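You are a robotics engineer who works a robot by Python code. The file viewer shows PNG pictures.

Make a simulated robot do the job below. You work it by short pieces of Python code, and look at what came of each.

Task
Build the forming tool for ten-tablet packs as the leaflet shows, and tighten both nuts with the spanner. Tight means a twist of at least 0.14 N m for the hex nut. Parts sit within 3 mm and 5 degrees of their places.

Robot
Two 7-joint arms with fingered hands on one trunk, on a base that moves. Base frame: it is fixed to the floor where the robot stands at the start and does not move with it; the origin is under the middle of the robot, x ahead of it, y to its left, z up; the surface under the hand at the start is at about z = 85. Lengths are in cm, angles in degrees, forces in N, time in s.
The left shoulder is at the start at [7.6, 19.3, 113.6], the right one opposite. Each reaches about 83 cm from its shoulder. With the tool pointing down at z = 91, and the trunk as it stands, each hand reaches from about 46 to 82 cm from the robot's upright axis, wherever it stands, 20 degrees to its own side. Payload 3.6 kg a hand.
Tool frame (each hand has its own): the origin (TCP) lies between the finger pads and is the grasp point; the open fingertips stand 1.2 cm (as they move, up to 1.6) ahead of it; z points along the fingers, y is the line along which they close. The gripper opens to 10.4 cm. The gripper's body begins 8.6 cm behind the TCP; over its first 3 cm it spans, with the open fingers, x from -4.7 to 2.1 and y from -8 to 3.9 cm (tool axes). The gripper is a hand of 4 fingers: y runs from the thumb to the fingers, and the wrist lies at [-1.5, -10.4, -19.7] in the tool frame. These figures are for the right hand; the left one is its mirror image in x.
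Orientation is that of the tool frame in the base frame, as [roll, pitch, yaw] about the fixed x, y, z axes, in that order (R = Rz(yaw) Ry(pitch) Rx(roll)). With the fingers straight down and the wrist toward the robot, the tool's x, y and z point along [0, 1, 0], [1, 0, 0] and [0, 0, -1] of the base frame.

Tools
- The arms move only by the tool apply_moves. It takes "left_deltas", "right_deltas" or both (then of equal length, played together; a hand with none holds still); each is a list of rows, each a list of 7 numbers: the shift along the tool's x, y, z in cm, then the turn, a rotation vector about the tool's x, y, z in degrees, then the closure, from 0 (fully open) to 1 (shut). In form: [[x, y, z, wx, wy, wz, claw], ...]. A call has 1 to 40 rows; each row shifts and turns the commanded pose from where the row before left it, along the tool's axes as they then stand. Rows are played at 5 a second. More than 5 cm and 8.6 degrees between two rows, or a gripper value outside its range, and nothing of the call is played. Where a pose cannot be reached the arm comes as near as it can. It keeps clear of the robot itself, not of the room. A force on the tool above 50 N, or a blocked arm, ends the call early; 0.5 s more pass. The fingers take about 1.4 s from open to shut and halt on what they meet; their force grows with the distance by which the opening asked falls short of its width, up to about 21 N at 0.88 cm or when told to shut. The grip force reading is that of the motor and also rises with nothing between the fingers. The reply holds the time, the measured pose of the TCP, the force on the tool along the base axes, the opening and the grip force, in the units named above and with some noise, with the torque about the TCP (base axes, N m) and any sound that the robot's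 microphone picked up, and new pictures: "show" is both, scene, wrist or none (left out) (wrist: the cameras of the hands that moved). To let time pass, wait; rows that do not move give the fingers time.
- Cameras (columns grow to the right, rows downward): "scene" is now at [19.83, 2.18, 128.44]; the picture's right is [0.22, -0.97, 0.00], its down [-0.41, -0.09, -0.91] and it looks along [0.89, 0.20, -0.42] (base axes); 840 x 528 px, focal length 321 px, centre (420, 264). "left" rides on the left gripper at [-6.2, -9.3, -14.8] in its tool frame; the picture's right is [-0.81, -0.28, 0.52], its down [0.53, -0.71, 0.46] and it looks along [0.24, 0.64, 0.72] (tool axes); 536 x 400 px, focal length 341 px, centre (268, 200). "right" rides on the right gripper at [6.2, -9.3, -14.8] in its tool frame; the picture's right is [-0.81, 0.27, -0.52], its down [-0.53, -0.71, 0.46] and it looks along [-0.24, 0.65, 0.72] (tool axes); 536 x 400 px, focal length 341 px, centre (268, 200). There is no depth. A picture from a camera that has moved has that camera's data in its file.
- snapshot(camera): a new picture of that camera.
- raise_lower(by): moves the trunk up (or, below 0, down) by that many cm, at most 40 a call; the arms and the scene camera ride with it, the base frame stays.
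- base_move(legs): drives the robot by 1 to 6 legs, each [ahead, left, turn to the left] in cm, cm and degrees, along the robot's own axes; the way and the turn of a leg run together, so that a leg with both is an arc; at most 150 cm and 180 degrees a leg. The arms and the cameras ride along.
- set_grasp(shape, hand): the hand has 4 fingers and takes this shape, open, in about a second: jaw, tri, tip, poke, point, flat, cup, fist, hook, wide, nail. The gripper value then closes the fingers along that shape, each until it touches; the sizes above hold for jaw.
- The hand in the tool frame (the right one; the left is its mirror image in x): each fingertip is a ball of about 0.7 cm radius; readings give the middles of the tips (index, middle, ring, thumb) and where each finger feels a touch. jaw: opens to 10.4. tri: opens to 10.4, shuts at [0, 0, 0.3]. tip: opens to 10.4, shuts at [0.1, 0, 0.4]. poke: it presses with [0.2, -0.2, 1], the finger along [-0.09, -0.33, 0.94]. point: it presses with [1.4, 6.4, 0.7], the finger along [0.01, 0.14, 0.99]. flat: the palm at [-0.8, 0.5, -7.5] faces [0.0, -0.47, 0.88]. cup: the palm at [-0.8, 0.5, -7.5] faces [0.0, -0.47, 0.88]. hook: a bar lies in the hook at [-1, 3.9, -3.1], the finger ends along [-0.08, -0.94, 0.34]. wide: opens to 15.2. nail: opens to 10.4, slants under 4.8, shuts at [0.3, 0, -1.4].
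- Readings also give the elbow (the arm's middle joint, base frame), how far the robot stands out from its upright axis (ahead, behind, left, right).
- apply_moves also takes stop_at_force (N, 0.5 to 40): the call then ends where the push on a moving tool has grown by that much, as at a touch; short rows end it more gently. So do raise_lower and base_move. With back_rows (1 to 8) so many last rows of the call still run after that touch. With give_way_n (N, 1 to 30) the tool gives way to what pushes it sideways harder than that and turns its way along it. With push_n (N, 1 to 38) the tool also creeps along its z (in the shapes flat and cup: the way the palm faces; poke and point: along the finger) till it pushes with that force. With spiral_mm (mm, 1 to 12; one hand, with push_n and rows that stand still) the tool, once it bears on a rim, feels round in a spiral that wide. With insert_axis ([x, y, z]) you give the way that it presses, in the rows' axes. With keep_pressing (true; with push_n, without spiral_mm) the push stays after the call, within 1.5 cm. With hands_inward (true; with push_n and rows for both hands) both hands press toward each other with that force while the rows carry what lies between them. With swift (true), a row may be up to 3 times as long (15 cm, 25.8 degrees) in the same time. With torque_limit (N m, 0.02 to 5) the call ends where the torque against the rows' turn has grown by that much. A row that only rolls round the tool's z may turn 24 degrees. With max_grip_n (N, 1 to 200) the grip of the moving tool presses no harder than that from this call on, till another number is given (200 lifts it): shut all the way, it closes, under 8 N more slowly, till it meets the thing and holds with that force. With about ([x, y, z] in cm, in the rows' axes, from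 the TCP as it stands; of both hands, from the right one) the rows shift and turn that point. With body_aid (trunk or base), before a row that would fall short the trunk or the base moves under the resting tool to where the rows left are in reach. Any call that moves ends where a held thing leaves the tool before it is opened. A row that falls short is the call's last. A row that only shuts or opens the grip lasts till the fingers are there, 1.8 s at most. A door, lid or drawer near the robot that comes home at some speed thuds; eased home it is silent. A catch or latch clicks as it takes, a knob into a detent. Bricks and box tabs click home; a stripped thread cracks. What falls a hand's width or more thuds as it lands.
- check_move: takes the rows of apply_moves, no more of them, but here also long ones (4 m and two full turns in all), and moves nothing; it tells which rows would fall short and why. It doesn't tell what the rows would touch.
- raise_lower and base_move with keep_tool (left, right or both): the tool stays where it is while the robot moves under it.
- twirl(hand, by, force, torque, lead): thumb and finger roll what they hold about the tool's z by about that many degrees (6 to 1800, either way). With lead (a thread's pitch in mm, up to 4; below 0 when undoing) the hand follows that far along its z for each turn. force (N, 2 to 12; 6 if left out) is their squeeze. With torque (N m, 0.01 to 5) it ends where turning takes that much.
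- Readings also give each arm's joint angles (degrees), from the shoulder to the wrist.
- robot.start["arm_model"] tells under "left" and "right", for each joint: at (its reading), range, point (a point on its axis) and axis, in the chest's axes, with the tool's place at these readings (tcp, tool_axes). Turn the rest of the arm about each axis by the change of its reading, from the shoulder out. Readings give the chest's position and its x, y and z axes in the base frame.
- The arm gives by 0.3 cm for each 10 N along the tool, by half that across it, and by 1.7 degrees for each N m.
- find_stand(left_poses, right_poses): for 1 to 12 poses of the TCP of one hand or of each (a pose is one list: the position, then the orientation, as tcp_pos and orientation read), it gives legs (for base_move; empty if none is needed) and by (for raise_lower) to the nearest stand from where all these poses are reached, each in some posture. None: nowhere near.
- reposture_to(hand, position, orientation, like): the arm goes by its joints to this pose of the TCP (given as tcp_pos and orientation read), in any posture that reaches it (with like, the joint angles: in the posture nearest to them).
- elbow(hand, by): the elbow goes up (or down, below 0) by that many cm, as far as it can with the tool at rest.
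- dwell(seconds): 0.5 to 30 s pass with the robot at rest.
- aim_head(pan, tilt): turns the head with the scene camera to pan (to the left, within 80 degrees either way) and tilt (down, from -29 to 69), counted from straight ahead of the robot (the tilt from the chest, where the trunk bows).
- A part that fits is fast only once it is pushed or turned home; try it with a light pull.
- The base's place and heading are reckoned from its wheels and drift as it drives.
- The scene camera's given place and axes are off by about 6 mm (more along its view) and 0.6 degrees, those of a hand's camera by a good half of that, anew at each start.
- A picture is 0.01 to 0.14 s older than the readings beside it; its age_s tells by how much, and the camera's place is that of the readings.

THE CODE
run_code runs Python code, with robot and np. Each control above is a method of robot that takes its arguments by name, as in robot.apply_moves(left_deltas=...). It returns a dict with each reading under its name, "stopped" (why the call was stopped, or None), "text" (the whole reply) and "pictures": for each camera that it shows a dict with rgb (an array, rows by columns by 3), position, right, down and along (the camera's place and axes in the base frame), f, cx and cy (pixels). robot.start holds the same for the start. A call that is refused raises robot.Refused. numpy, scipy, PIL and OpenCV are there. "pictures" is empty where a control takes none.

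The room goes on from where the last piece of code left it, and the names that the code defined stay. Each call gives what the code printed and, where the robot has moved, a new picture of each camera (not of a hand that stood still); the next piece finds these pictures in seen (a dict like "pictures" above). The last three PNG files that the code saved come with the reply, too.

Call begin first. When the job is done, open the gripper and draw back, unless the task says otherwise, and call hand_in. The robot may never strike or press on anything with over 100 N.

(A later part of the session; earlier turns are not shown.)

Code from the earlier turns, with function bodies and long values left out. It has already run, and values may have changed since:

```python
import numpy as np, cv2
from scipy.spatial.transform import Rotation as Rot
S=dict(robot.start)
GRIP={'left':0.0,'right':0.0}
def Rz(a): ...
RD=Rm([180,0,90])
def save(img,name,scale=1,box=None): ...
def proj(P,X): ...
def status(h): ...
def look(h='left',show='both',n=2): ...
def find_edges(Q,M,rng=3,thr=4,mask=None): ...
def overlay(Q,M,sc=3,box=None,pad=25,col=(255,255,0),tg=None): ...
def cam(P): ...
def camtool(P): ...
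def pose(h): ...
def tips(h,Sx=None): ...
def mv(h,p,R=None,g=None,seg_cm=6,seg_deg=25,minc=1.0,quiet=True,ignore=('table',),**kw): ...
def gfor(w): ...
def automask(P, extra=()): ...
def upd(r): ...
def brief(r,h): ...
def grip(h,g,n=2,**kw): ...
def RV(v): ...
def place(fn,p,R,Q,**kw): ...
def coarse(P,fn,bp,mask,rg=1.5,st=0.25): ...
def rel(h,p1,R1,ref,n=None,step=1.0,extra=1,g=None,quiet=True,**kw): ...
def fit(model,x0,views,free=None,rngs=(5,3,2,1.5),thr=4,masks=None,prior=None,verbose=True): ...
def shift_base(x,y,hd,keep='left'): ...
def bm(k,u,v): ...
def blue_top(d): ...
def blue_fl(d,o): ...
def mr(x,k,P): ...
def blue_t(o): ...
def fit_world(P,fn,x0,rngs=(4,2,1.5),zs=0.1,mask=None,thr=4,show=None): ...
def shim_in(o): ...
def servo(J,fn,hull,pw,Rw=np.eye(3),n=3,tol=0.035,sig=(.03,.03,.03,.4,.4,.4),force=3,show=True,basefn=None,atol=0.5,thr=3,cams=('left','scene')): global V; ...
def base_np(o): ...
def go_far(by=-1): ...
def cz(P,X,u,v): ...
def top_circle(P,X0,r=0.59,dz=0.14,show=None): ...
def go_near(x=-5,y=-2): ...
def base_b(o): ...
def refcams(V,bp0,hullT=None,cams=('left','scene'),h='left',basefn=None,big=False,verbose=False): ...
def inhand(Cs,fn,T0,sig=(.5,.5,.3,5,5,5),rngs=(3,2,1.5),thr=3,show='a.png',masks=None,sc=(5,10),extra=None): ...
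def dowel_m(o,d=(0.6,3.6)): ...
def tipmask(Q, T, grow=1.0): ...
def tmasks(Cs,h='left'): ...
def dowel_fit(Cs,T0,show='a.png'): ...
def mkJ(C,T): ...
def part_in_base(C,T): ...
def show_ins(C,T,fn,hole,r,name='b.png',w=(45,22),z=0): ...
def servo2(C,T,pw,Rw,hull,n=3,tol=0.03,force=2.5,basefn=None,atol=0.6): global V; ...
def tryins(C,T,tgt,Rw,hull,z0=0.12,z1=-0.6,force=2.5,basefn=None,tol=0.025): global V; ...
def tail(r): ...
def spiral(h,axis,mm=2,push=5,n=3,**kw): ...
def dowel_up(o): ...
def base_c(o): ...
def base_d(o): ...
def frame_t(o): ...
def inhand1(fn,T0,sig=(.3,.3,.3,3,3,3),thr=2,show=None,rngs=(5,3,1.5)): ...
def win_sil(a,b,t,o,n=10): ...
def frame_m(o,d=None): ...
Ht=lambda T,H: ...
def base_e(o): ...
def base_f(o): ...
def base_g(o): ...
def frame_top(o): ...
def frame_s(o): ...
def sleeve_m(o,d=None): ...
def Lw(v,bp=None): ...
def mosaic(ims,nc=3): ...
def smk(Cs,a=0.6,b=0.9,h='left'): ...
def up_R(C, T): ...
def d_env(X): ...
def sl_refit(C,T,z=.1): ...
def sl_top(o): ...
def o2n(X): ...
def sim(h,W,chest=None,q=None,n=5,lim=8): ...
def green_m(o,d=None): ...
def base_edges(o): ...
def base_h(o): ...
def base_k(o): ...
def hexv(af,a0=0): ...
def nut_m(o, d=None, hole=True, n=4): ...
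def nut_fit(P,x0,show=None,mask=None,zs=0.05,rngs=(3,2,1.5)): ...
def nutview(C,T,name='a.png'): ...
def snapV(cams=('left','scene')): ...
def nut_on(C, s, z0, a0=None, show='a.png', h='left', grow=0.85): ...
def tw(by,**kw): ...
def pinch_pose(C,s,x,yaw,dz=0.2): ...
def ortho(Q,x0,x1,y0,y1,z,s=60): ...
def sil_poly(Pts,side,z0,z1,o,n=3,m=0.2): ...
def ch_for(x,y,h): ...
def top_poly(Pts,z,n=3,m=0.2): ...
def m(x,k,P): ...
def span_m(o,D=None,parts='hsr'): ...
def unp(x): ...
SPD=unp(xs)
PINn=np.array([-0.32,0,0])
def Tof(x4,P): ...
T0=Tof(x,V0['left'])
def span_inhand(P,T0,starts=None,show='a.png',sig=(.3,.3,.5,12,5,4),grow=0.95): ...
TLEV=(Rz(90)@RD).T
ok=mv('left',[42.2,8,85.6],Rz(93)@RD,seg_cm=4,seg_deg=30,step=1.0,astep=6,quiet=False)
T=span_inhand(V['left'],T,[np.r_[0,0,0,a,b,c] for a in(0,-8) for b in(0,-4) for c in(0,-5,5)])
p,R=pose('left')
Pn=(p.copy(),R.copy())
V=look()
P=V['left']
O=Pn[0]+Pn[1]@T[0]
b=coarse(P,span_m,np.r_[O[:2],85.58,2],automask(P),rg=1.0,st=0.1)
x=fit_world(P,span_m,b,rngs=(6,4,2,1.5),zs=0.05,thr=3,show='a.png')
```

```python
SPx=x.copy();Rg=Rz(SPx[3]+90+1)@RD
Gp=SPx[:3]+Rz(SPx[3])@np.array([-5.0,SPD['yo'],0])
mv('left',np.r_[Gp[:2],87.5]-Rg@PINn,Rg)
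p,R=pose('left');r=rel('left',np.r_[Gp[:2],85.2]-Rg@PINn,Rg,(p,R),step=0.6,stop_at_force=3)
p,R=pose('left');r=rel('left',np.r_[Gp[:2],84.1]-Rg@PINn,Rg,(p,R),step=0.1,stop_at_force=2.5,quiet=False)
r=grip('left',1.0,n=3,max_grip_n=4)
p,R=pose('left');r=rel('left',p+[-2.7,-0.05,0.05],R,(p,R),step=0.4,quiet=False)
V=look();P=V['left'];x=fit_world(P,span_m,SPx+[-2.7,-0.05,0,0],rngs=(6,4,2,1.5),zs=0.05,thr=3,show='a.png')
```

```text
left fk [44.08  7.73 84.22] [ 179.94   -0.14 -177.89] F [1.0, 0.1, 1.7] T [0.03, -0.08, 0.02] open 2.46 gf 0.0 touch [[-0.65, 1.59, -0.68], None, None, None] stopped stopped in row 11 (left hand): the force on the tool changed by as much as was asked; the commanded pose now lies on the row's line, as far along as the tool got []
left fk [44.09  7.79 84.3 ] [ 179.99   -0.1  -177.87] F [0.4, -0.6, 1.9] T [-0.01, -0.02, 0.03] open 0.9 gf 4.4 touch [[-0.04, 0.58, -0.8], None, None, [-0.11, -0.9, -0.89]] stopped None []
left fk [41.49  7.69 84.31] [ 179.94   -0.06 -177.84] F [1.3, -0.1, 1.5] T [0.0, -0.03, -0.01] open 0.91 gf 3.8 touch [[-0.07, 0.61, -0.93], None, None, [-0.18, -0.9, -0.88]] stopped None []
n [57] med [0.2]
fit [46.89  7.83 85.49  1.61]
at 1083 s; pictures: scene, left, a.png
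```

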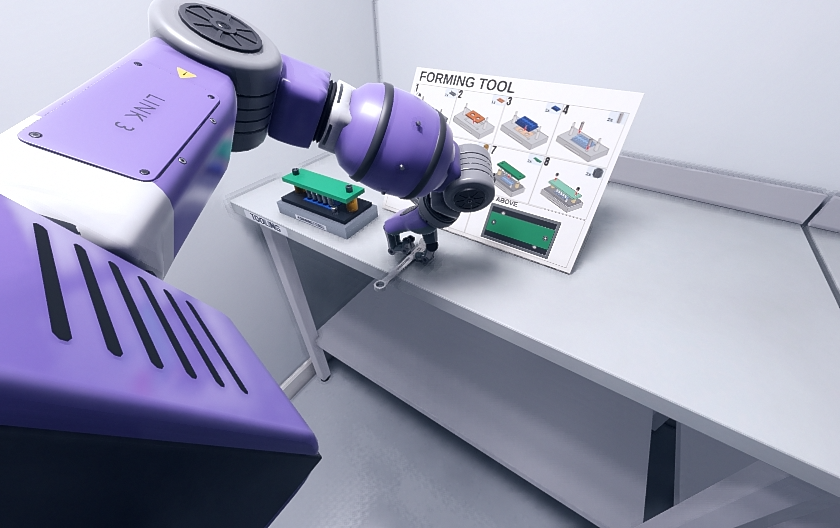

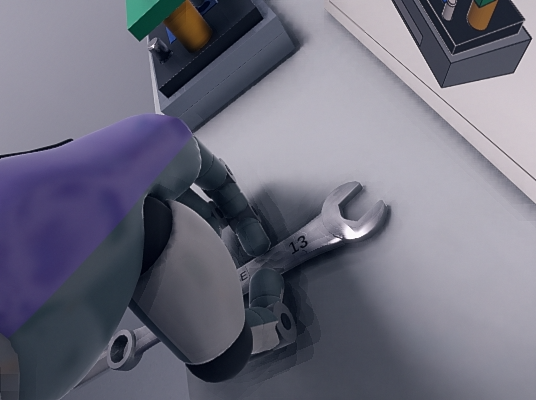

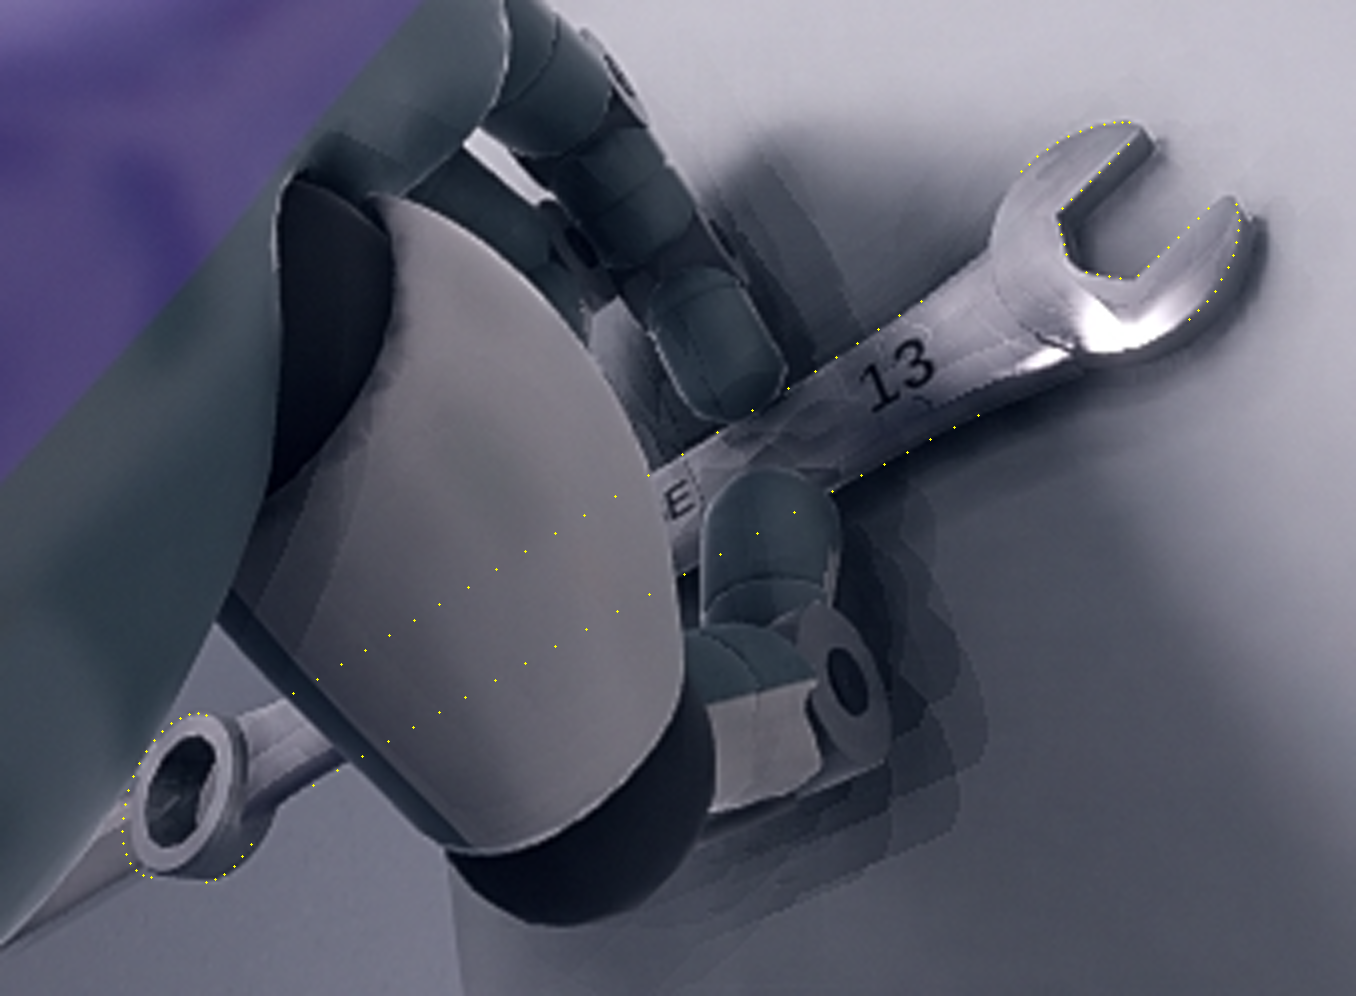

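```python
p,R=pose('left');dx=44.35-x[0];r=rel('left',p+[dx,-0.05,0.0],R,(p,R),step=0.35,quiet=False)
grip('left',gfor(2.0),n=5)
V=look();P=V['left'];x=fit_world(P,span_m,x+[dx,-0.05,0,0],rngs=(4,2,1.5),zs=0.05,thr=3,show='a.png')
T=span_inhand(P,Tof(x,P),show=None)
```

```text
left fk [38.76  7.7  84.29] [ 179.92   -0.18 -177.85] F [0.4, -0.1, -0.9] T [-0.04, -0.02, -0.01] open 0.9 gf 4.1 touch [[0.02, 0.61, -0.9], None, None, [-0.01, -0.87, -0.92]] stopped None []
left fk [38.78  7.68 84.31] [ 179.92   -0.19 -177.81] F [-1.2, -0.1, 0.1] T [0.02, 0.0, -0.01] open 1.97 gf 0.0 touch None stopped None []
n [60] med [0.18]
fit [44.19  7.9  85.46  2.12]
score 49 grip pt [ 1.37 -0.15 -0.85] d [-0.02  0.04  0.04 -1.6  -1.82 -1.28] roll/pitch/yaw vs level [-1.66 -2.03 -1.32]
at 1087 s; pictures: scene, left, a.png
```

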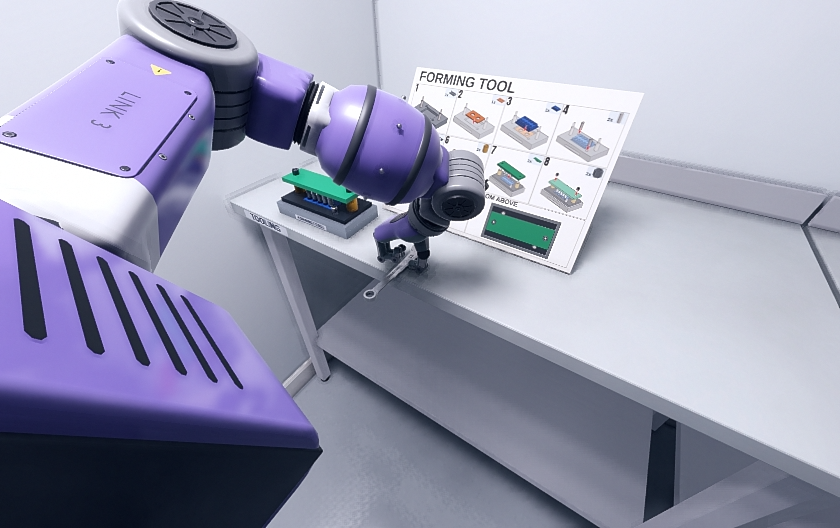

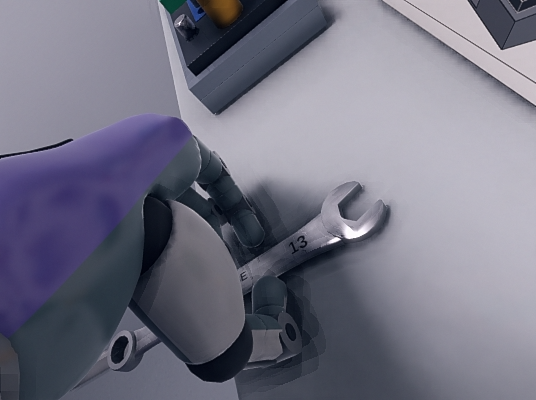

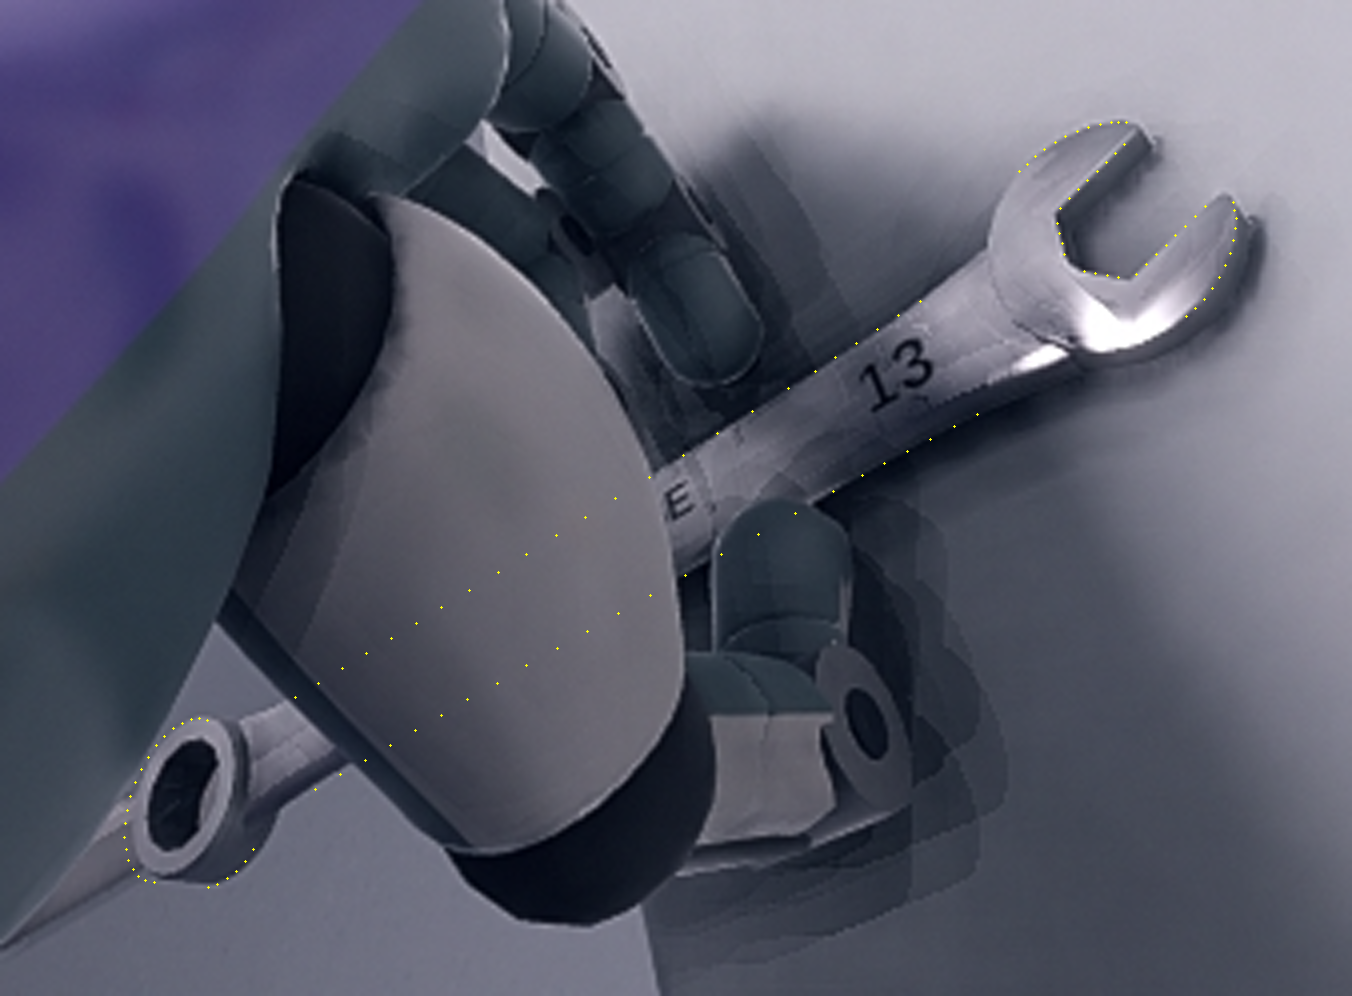

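```python
SPx=x.copy()
grip('left',gfor(2.8),n=2)
p,R=pose('left');r=rel('left',p+[0,0,6],R,(p,R),step=0.8,stop_at_force=4)
r=upd(robot.set_grasp(shape='tri',hand='left'));GRIP['left']=0.0
grip('left',gfor(3.4),n=3);print(tips('left'))
Gp=SPx[:3]+Rz(SPx[3])@np.array([-10.4,SPD['yo'],0]);Rg=Rz(SPx[3]+90)@RD
mv('left',np.r_[Gp[:2],88.0],Rg);status('left')
V=look();P=V['left'];x=fit_world(P,span_m,SPx,rngs=(4,2,1.5),zs=0.05,thr=3,show='a.png')
save(ortho(cam(P),27,47,2,14,84.95,45),'b.png')
```

```text
left fk [38.79  7.69 84.31] [ 179.92   -0.19 -177.81] F [-0.5, -0.2, -0.4] T [0.0, -0.02, 0.01] open 2.92 gf 0.1 touch None stopped None []
left fk [38.81  7.63 90.26] [ 179.93   -0.22 -177.97] F [0.3, -0.1, 0.1] T [-0.02, -0.03, 0.01] open 3.51 gf 0.1 touch None stopped None []
[[-0.94  2.38  0.42]
 [ 0.94  2.41  0.39]
 [ 2.46 -0.73 -5.58]
 [-0.05 -2.56  0.29]]
  q [-23.0, 118.1, 41.2, 116.0, 77.9, -99.7, 149.9] elbow [14.98, 17.34, 118.09] {'leaf': (17.3, 'hand4'), 'lwall': (36.4, 'elbow'), 'bwall': (54.4, 'hand4'), 'table': (2.1, 'tip')}
n [83] med [0.25]
fit [44.3   7.82 85.53  1.81]
at 1095 s; pictures: scene, left, a.png, b.png
```

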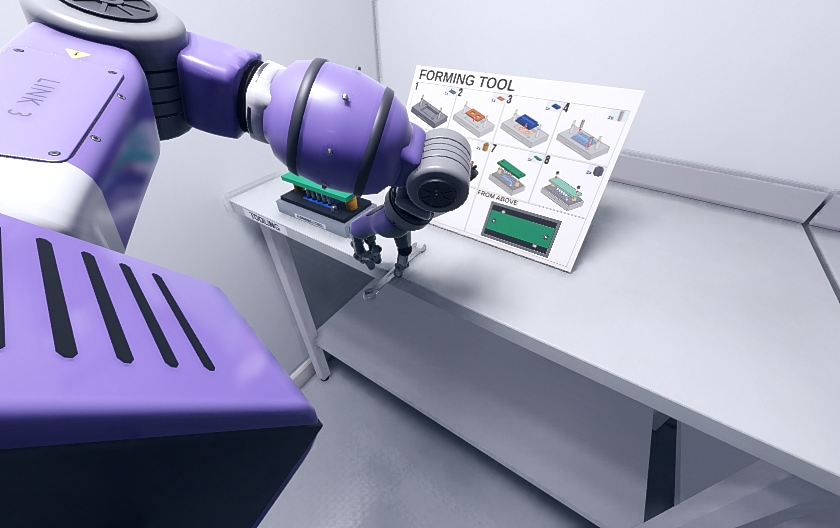

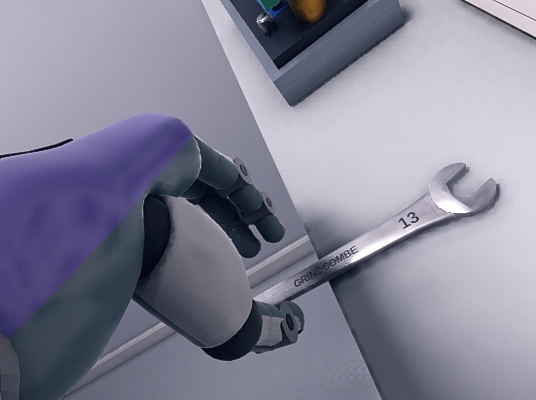

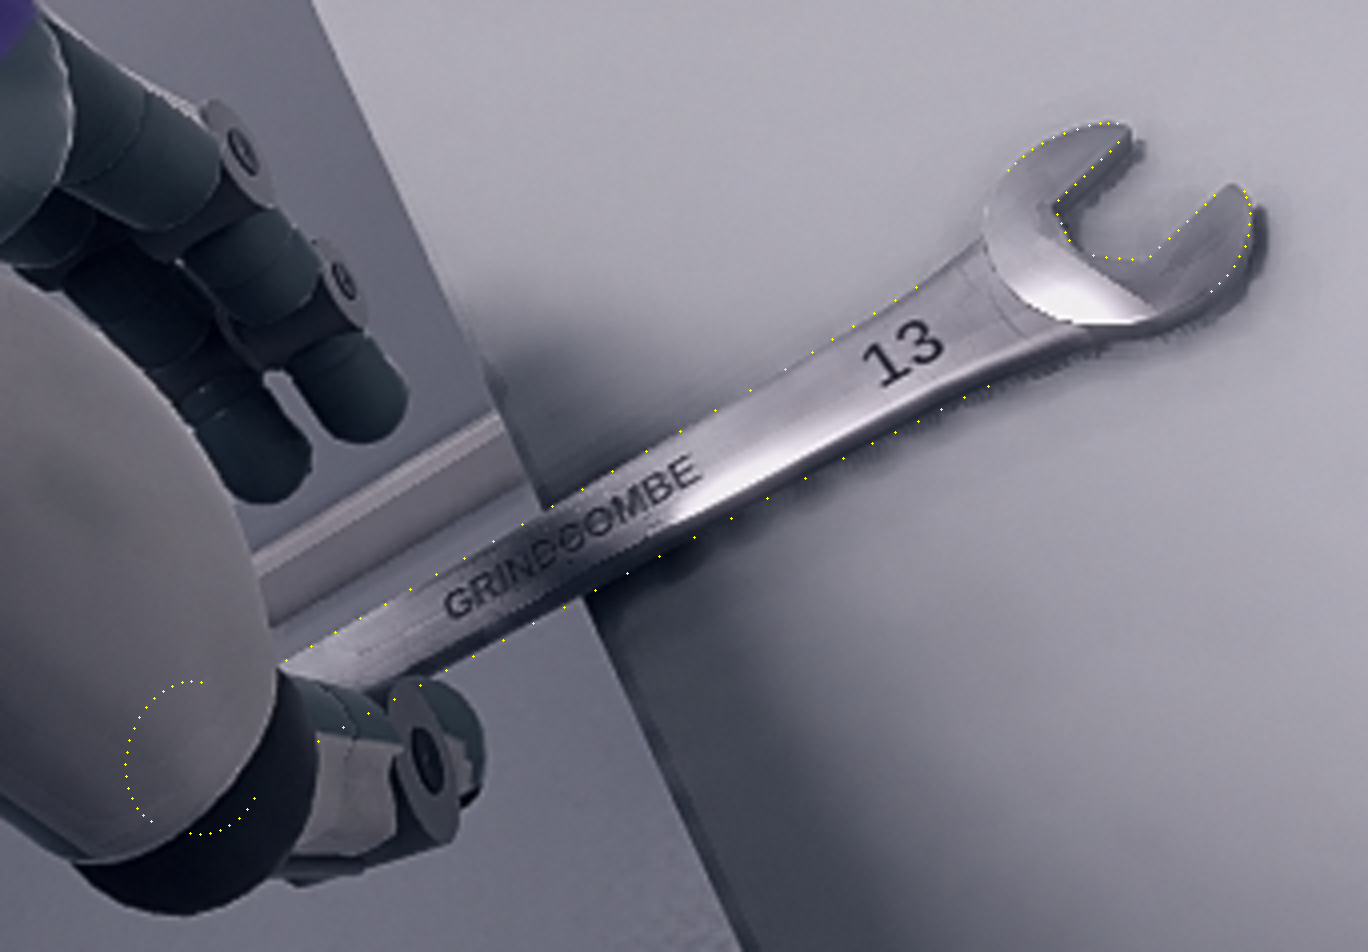

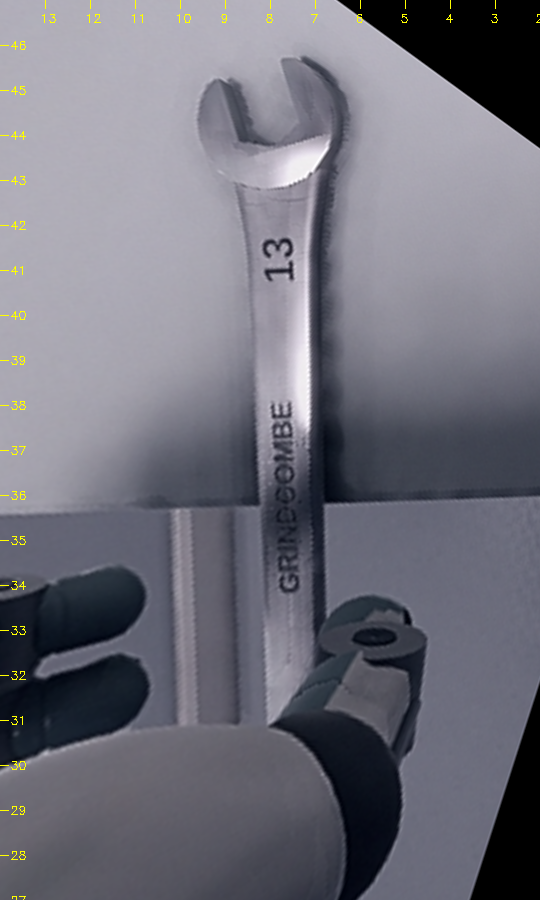

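```python
SPx=x.copy();Gp=SPx[:3]+Rz(SPx[3])@np.array([-10.55,SPD['yo']+0.04,0]);Rg=Rz(SPx[3]+90)@RD
p,R=pose('left');r=rel('left',np.r_[Gp[:2],86.8],Rg,(p,R),step=0.5,stop_at_force=2)
p,R=pose('left');r=rel('left',np.r_[Gp[:2],85.53],Rg,(p,R),step=0.15,stop_at_force=2,quiet=False)
V=look();P=V['left'];x=fit_world(P,span_m,SPx,rngs=(4,2,1.5),zs=0.05,thr=3,show='a.png')
T=Tof(x,P);print('shaft at grip in tool',T[0]+T[1]@np.array([-10.55,SPD['yo'],-0.3]))
u=proj(cam(V['scene']),Gp).astype(int);save(V['scene'],'b.png',10,(u[0]-45,u[1]-45,u[0]+45,u[1]+30))
```

```text
left fk [33.75  7.32 85.49] [-179.84   -0.01 -178.26] F [0.5, 1.0, 0.1] T [0.03, -0.02, -0.03] open 3.52 gf 0.0 touch None stopped None []
n [76] med [0.19]
fit [44.28  7.86 85.58  2.07]
shaft at grip in tool [ 0.01 -0.06  0.21]
at 1099 s; pictures: scene, left, a.png, b.png
```

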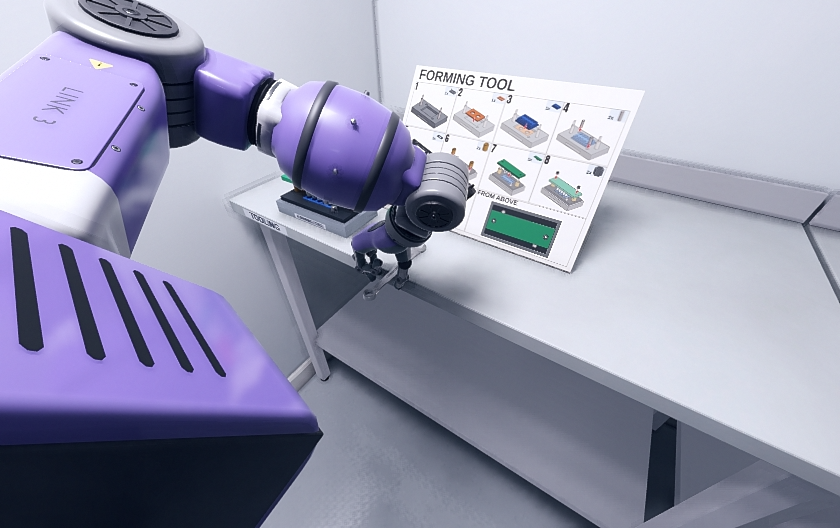

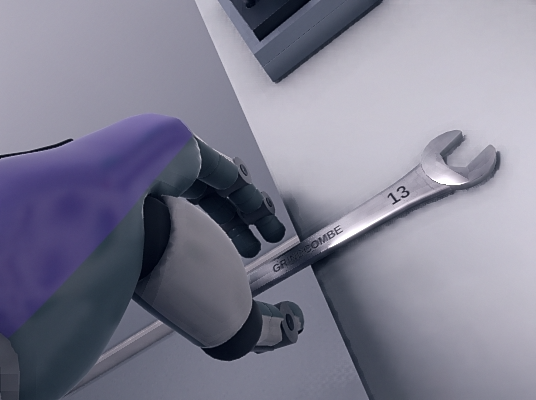

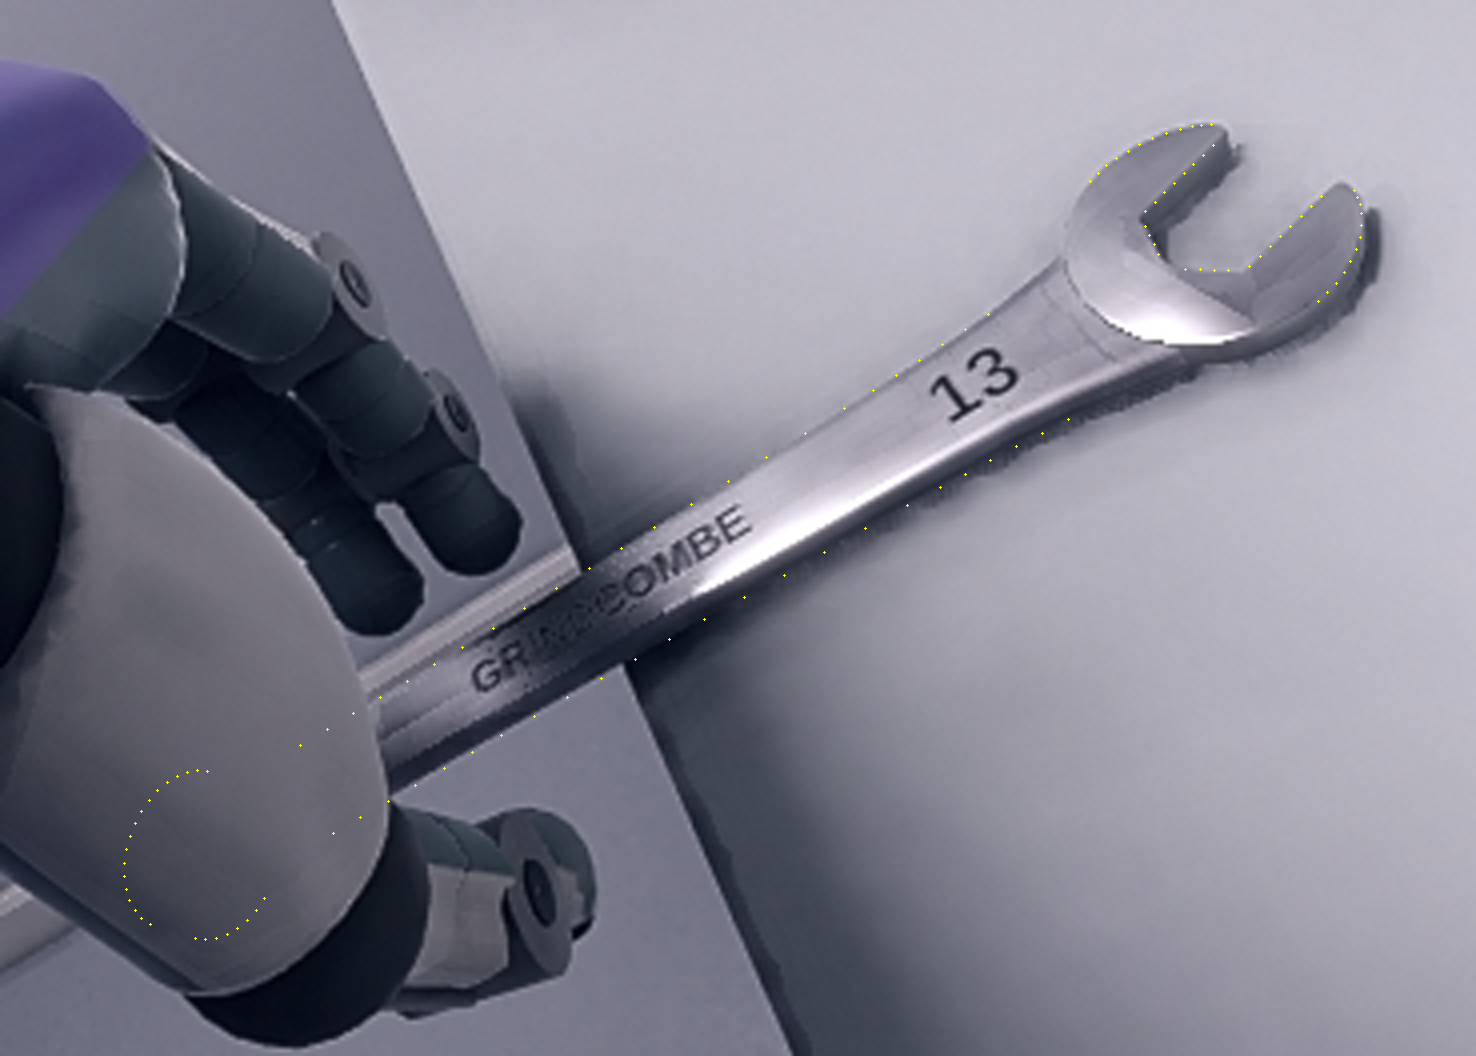

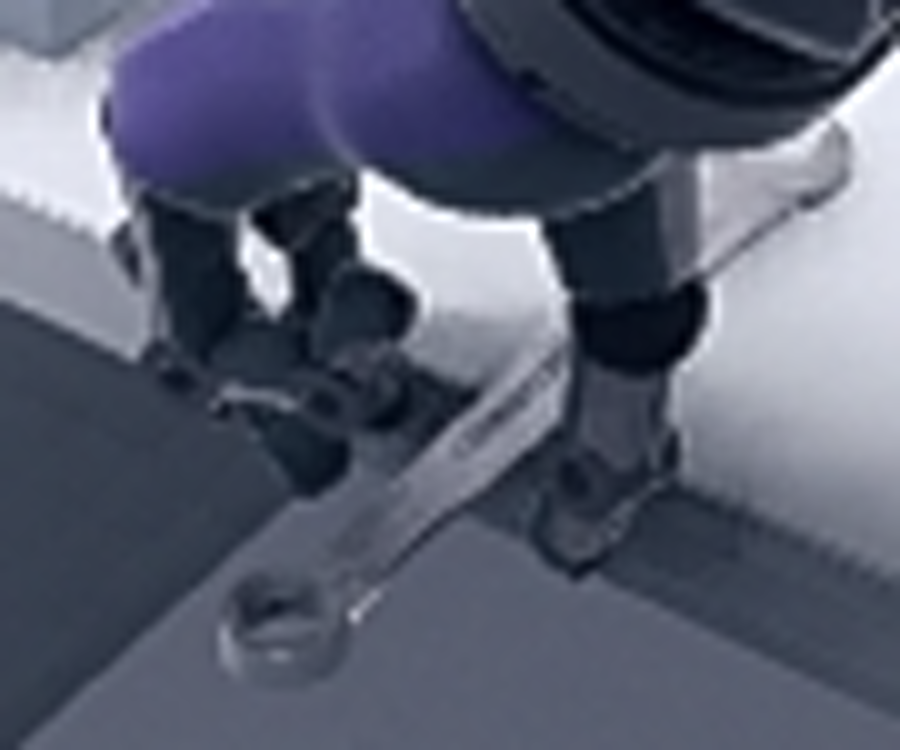

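```python
grip('left',gfor(2.0),n=3)
grip('left',1.0,n=3,max_grip_n=6);print(tips('left'))
V=look();T=span_inhand(V['left'],T,show=None)
grip('left',1.0,n=4,max_grip_n=13);print(tips('left'))
V=look();T=span_inhand(V['left'],T)
```

```text
left fk [33.75  7.33 85.49] [-179.84    0.05 -178.17] F [-0.6, 1.1, 0.2] T [0.02, 0.0, 0.0] open 2.17 gf 0.0 touch None stopped None []
left fk [33.75  7.33 85.49] [-179.84    0.05 -178.17] F [0.3, -0.2, -0.2] T [0.0, 0.02, 0.0] open 0.93 gf 6.0 touch [[-0.88, 0.62, 0.39], [0.85, 0.61, 0.36], None, [0.01, -0.68, 0.24]] stopped None []
[[-0.92  1.2   0.35]
 [ 0.81  1.1   0.41]
 [ 2.52 -0.71 -5.99]
 [-0.02 -1.26  0.25]]
score 33 grip pt [-3.51 -0.27 -0.32] d [ 0.23 -0.22 -0.48  7.67 -1.88 -1.04] roll/pitch/yaw vs level [ 7.85 -1.75 -0.92]
left fk [33.75  7.33 85.49] [-179.84    0.05 -178.17] F [-0.4, -0.8, -0.2] T [-0.01, 0.02, -0.04] open 0.76 gf 12.7 touch [[-0.85, 0.76, 0.33], [0.88, 0.56, 0.43], None, [-0.09, -0.71, 0.2]] stopped None []
[[-0.79  1.11  0.45]
 [ 0.87  0.99  0.3 ]
 [ 2.52 -0.36 -6.54]
 [-0.1  -1.26  0.36]]
score 28 grip pt [-3.3  -0.17 -0.11] d [ 0.21  0.09  0.21 39.23 -3.9   0.94] roll/pitch/yaw vs level [47.15 -5.58 -1.87]
at 1104 s; pictures: scene, left, a.png
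```

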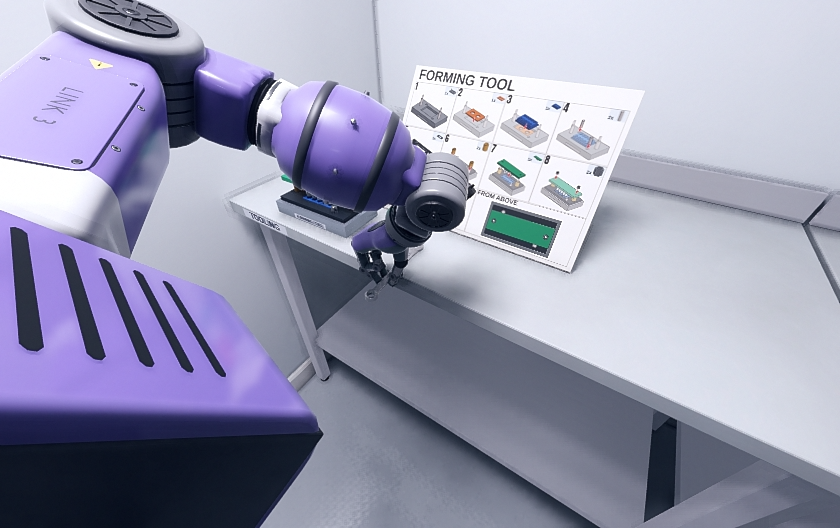

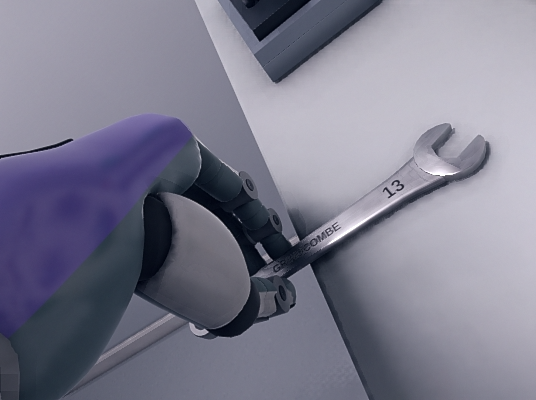

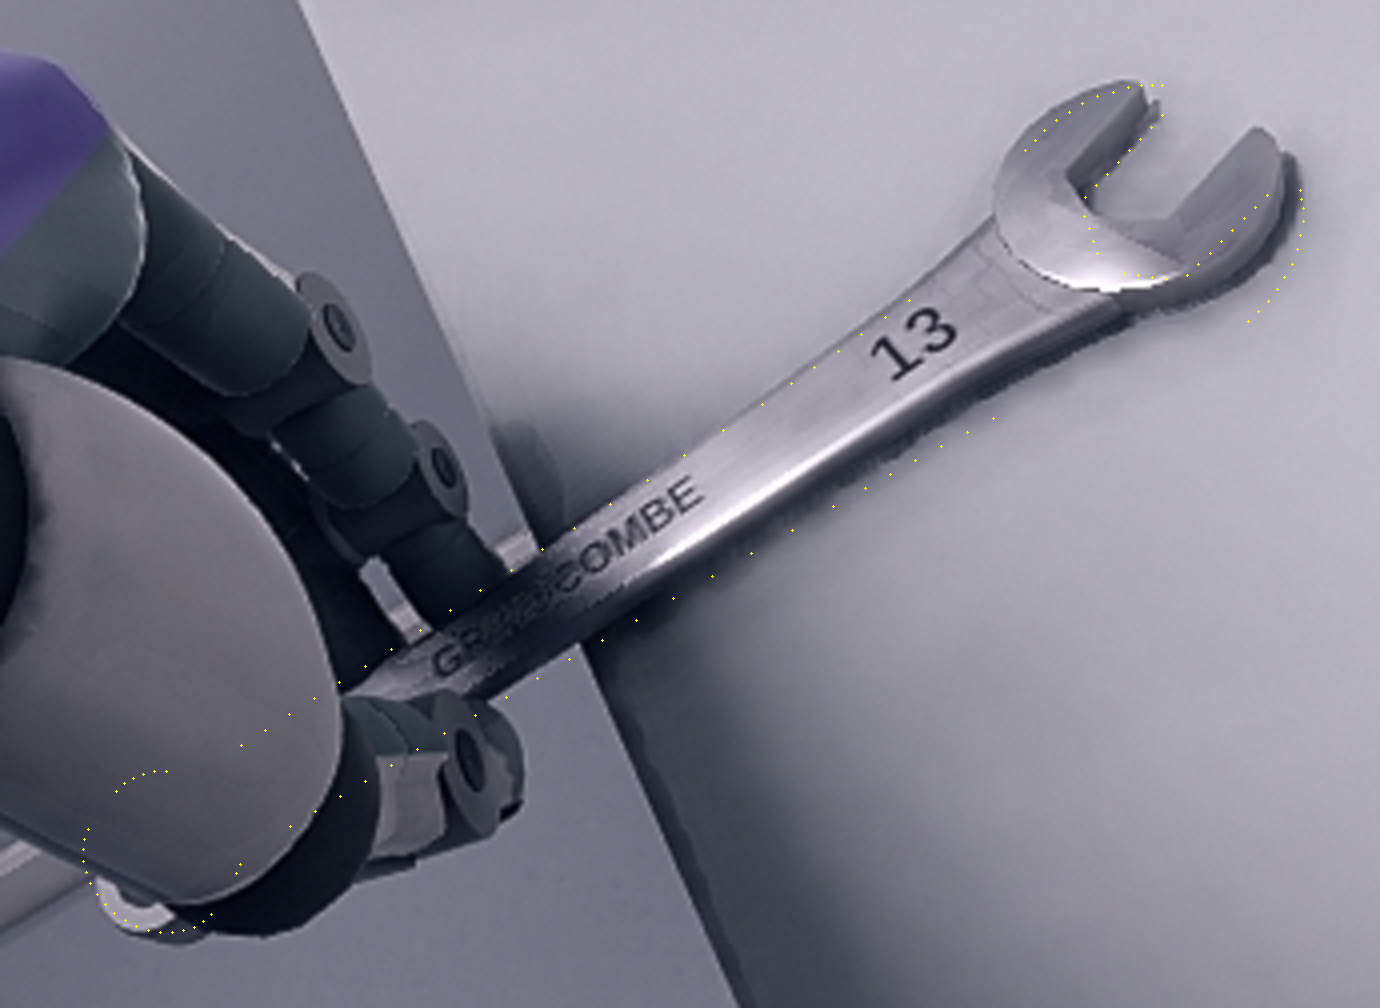

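```python
GS=np.array([-10.55,SPD['yo'],-0.27])
def spT(x):
    R=TLEV@Rot.from_euler('xyz',x[3:6],degrees=True).as_matrix();return x[:3]-R@GS,R
def span_fit(Qs,mks,x0,starts=None,show='a.png',sig=(.15,.08,.08,4,4,4),xp=None,rngs=(4,2.5,1.5),thr=3,sc=4,extra=None):
    xp=np.array(x0 if xp is None else xp,float);Ps=[dict(Q) for Q in Qs]
    m=lambda x,k,P:(Qs[k],place(span_m,*spT(x),Qs[k]));best=None
    for s in (starts or [np.zeros(6)]):
        x=fit(m,x0+s,Ps,masks=mks,rngs=rngs,thr=thr,prior=lambda x:0.4*(x-xp)/np.array(sig),verbose=False);sc_=0
        for k,Q in enumerate(Qs):
            _,M=m(x,k,None);tg,n,ok=find_edges(Q,M,1.5,3,mks[k]);e=((proj(Q,M[:,:3])-tg)*n).sum(1)[ok];sc_+=np.exp(-(e/0.5)**2).sum()
        if best is None or sc_>best[0]:best=(sc_,x,fit.sd)
    x=best[1];print('score %.0f'%best[0],'grip',x[:3],'rpy',x[3:],'sd',best[2],'jaw in tool',spT(x)[0])
    if show:save(mosaic([overlay(*m(x,k,None),sc if Qs[k]['cam']!='scene' else 8,pad=20 if Qs[k]['cam']!='scene' else 8) for k in range(len(Qs))],2),show)
    return x
def sp1(V,x0,**kw):
    P=V['left'];Q=camtool(P);return span_fit([Q],[tipmask(Q,tips('left',P['S']),1.0)|automask(P)],x0,**kw)
xg=sp1(V,np.array([0,0,0.28,0,0,3.5]),starts=[np.r_[0,0,0,0,0,c] for c in(-1.5,0,1.5)],show='b.png')
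p,R=pose('left');r=rel('left',p+[0,0,0.9],R,(p,R),step=0.2,quiet=False,extra=4)
V=look();xg=sp1(V,xg,starts=[np.r_[0,0,0,0,b,0] for b in(0,2,4)])
```

```text
score 49 grip [ 0.06 -0.04  0.32] rpy [-1.53 -1.6   2.95] sd [0.03 0.04 0.06 0.64 0.52 0.35] jaw in tool [-10.46   0.72  -0.24]
left fk [33.72  7.32 86.4 ] [-179.83   -0.04 -178.14] F [0.0, 0.6, -1.1] T [0.04, 0.03, -0.01] open 0.74 gf 12.8 touch [[-0.89, 0.62, 0.37], [0.95, 0.62, 0.4], None, [0.0, -0.69, 0.35]] stopped None []
score 63 grip [0.08 0.   0.34] rpy [-2.62  2.85  2.79] sd [0.03 0.04 0.06 0.6  0.49 0.31] jaw in tool [-10.45   0.74   0.61]
at 1107 s; pictures: scene, left, b.png, a.png
```

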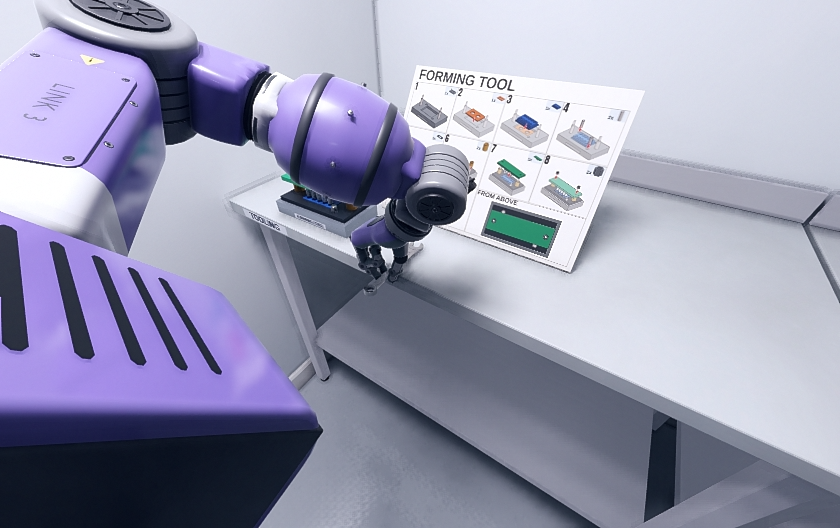

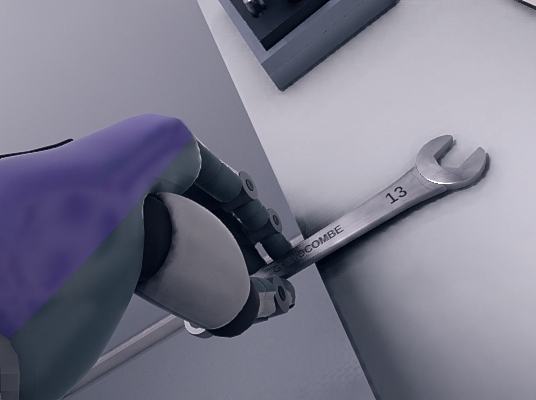

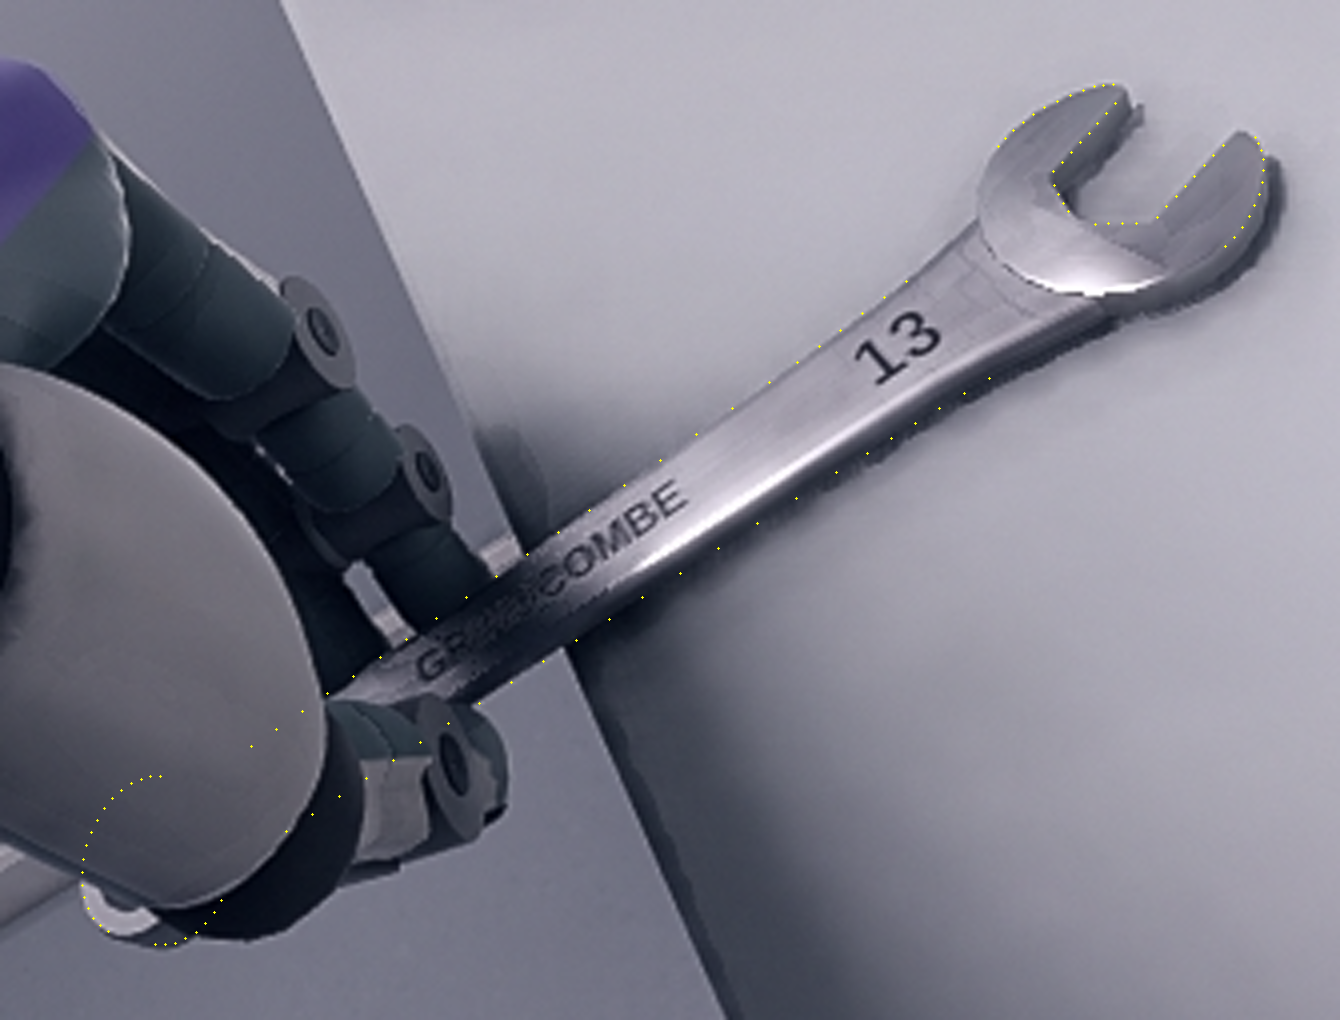

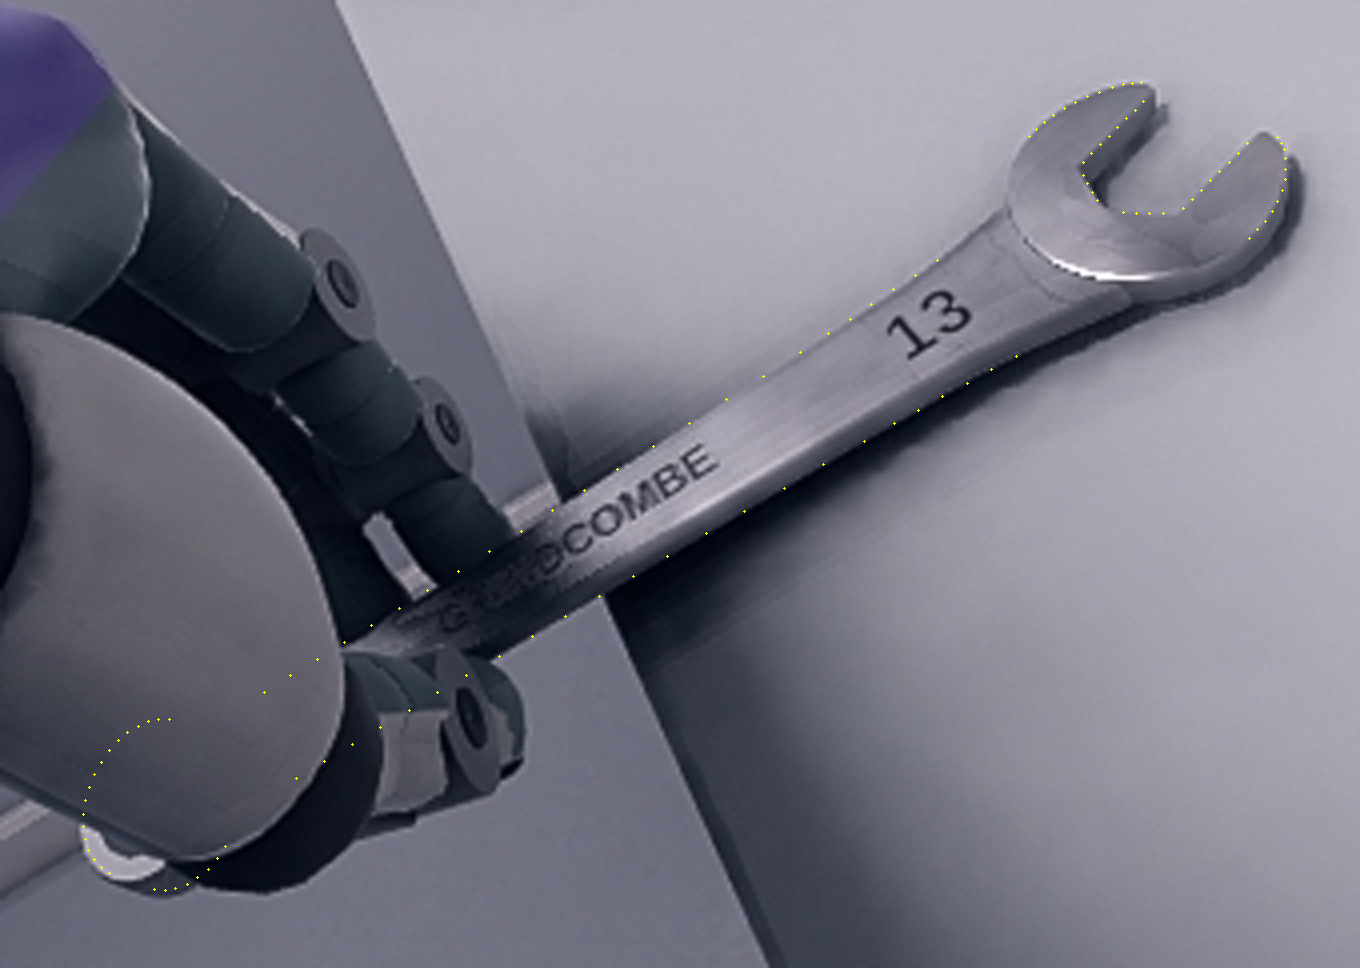

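```python
p,R=pose('left');r=rel('left',p+[0,0,0.5],R,(p,R),step=0.25,extra=2)
V=look();xg=sp1(V,xg,starts=[np.r_[0,0,0,0,b,0] for b in(0,1.5,3)],show=None)
p,R=pose('left');r=rel('left',p+[5,0.15,0.0],R,(p,R),step=0.7,stop_at_force=3,quiet=False)
V=look();xg=sp1(V,xg,starts=[np.r_[0,0,0,0,b,0] for b in(0,1.5,3)],show=None)
p,R=pose('left');r=rel('left',p+[0,0,0.8],R,(p,R),step=0.25,extra=2,quiet=False);print(tips('left'))
V=look();xg=sp1(V,xg,starts=[np.r_[0,0,0,0,b,0] for b in(0,2,4)])
```

```text
score 64 grip [0.05 0.02 0.38] rpy [-1.53  4.8   2.99] sd [0.03 0.04 0.06 0.62 0.49 0.31] jaw in tool [-10.46   0.79   1.  ]
left fk [38.78  7.43 86.91] [-179.87   -0.13 -178.16] F [0.4, 0.4, 0.5] T [-0.01, 0.03, 0.0] open 0.74 gf 13.4 touch [[-0.96, 0.71, 0.35], [0.88, 0.66, 0.32], None, [0.01, -0.69, 0.29]] stopped None []
score 63 grip [0.07 0.04 0.4 ] rpy [-1.3   5.17  2.63] sd [0.03 0.04 0.06 0.63 0.5  0.31] jaw in tool [-10.44   0.74   1.09]
left fk [38.76  7.51 87.74] [-179.84   -0.03 -178.24] F [0.6, -0.3, -0.6] T [0.04, 0.0, 0.0] open 0.49 gf 13.5 touch [[-0.97, 1.01, -1.3], None, [3.16, 1.38, -3.04], None] stopped None []
[[-0.78  0.54  0.25]
 [ 0.93  0.47  0.19]
 [ 2.52 -0.36 -6.54]
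 [ 0.   -0.21 -0.04]]
score 12 grip [0.14 0.04 0.4 ] rpy [-1.35  9.06  2.31] sd [0.1  0.04 0.07 1.85 1.14 0.7 ] jaw in tool [-10.31   0.68   1.8 ]
at 1113 s; pictures: scene, left, a.png
```

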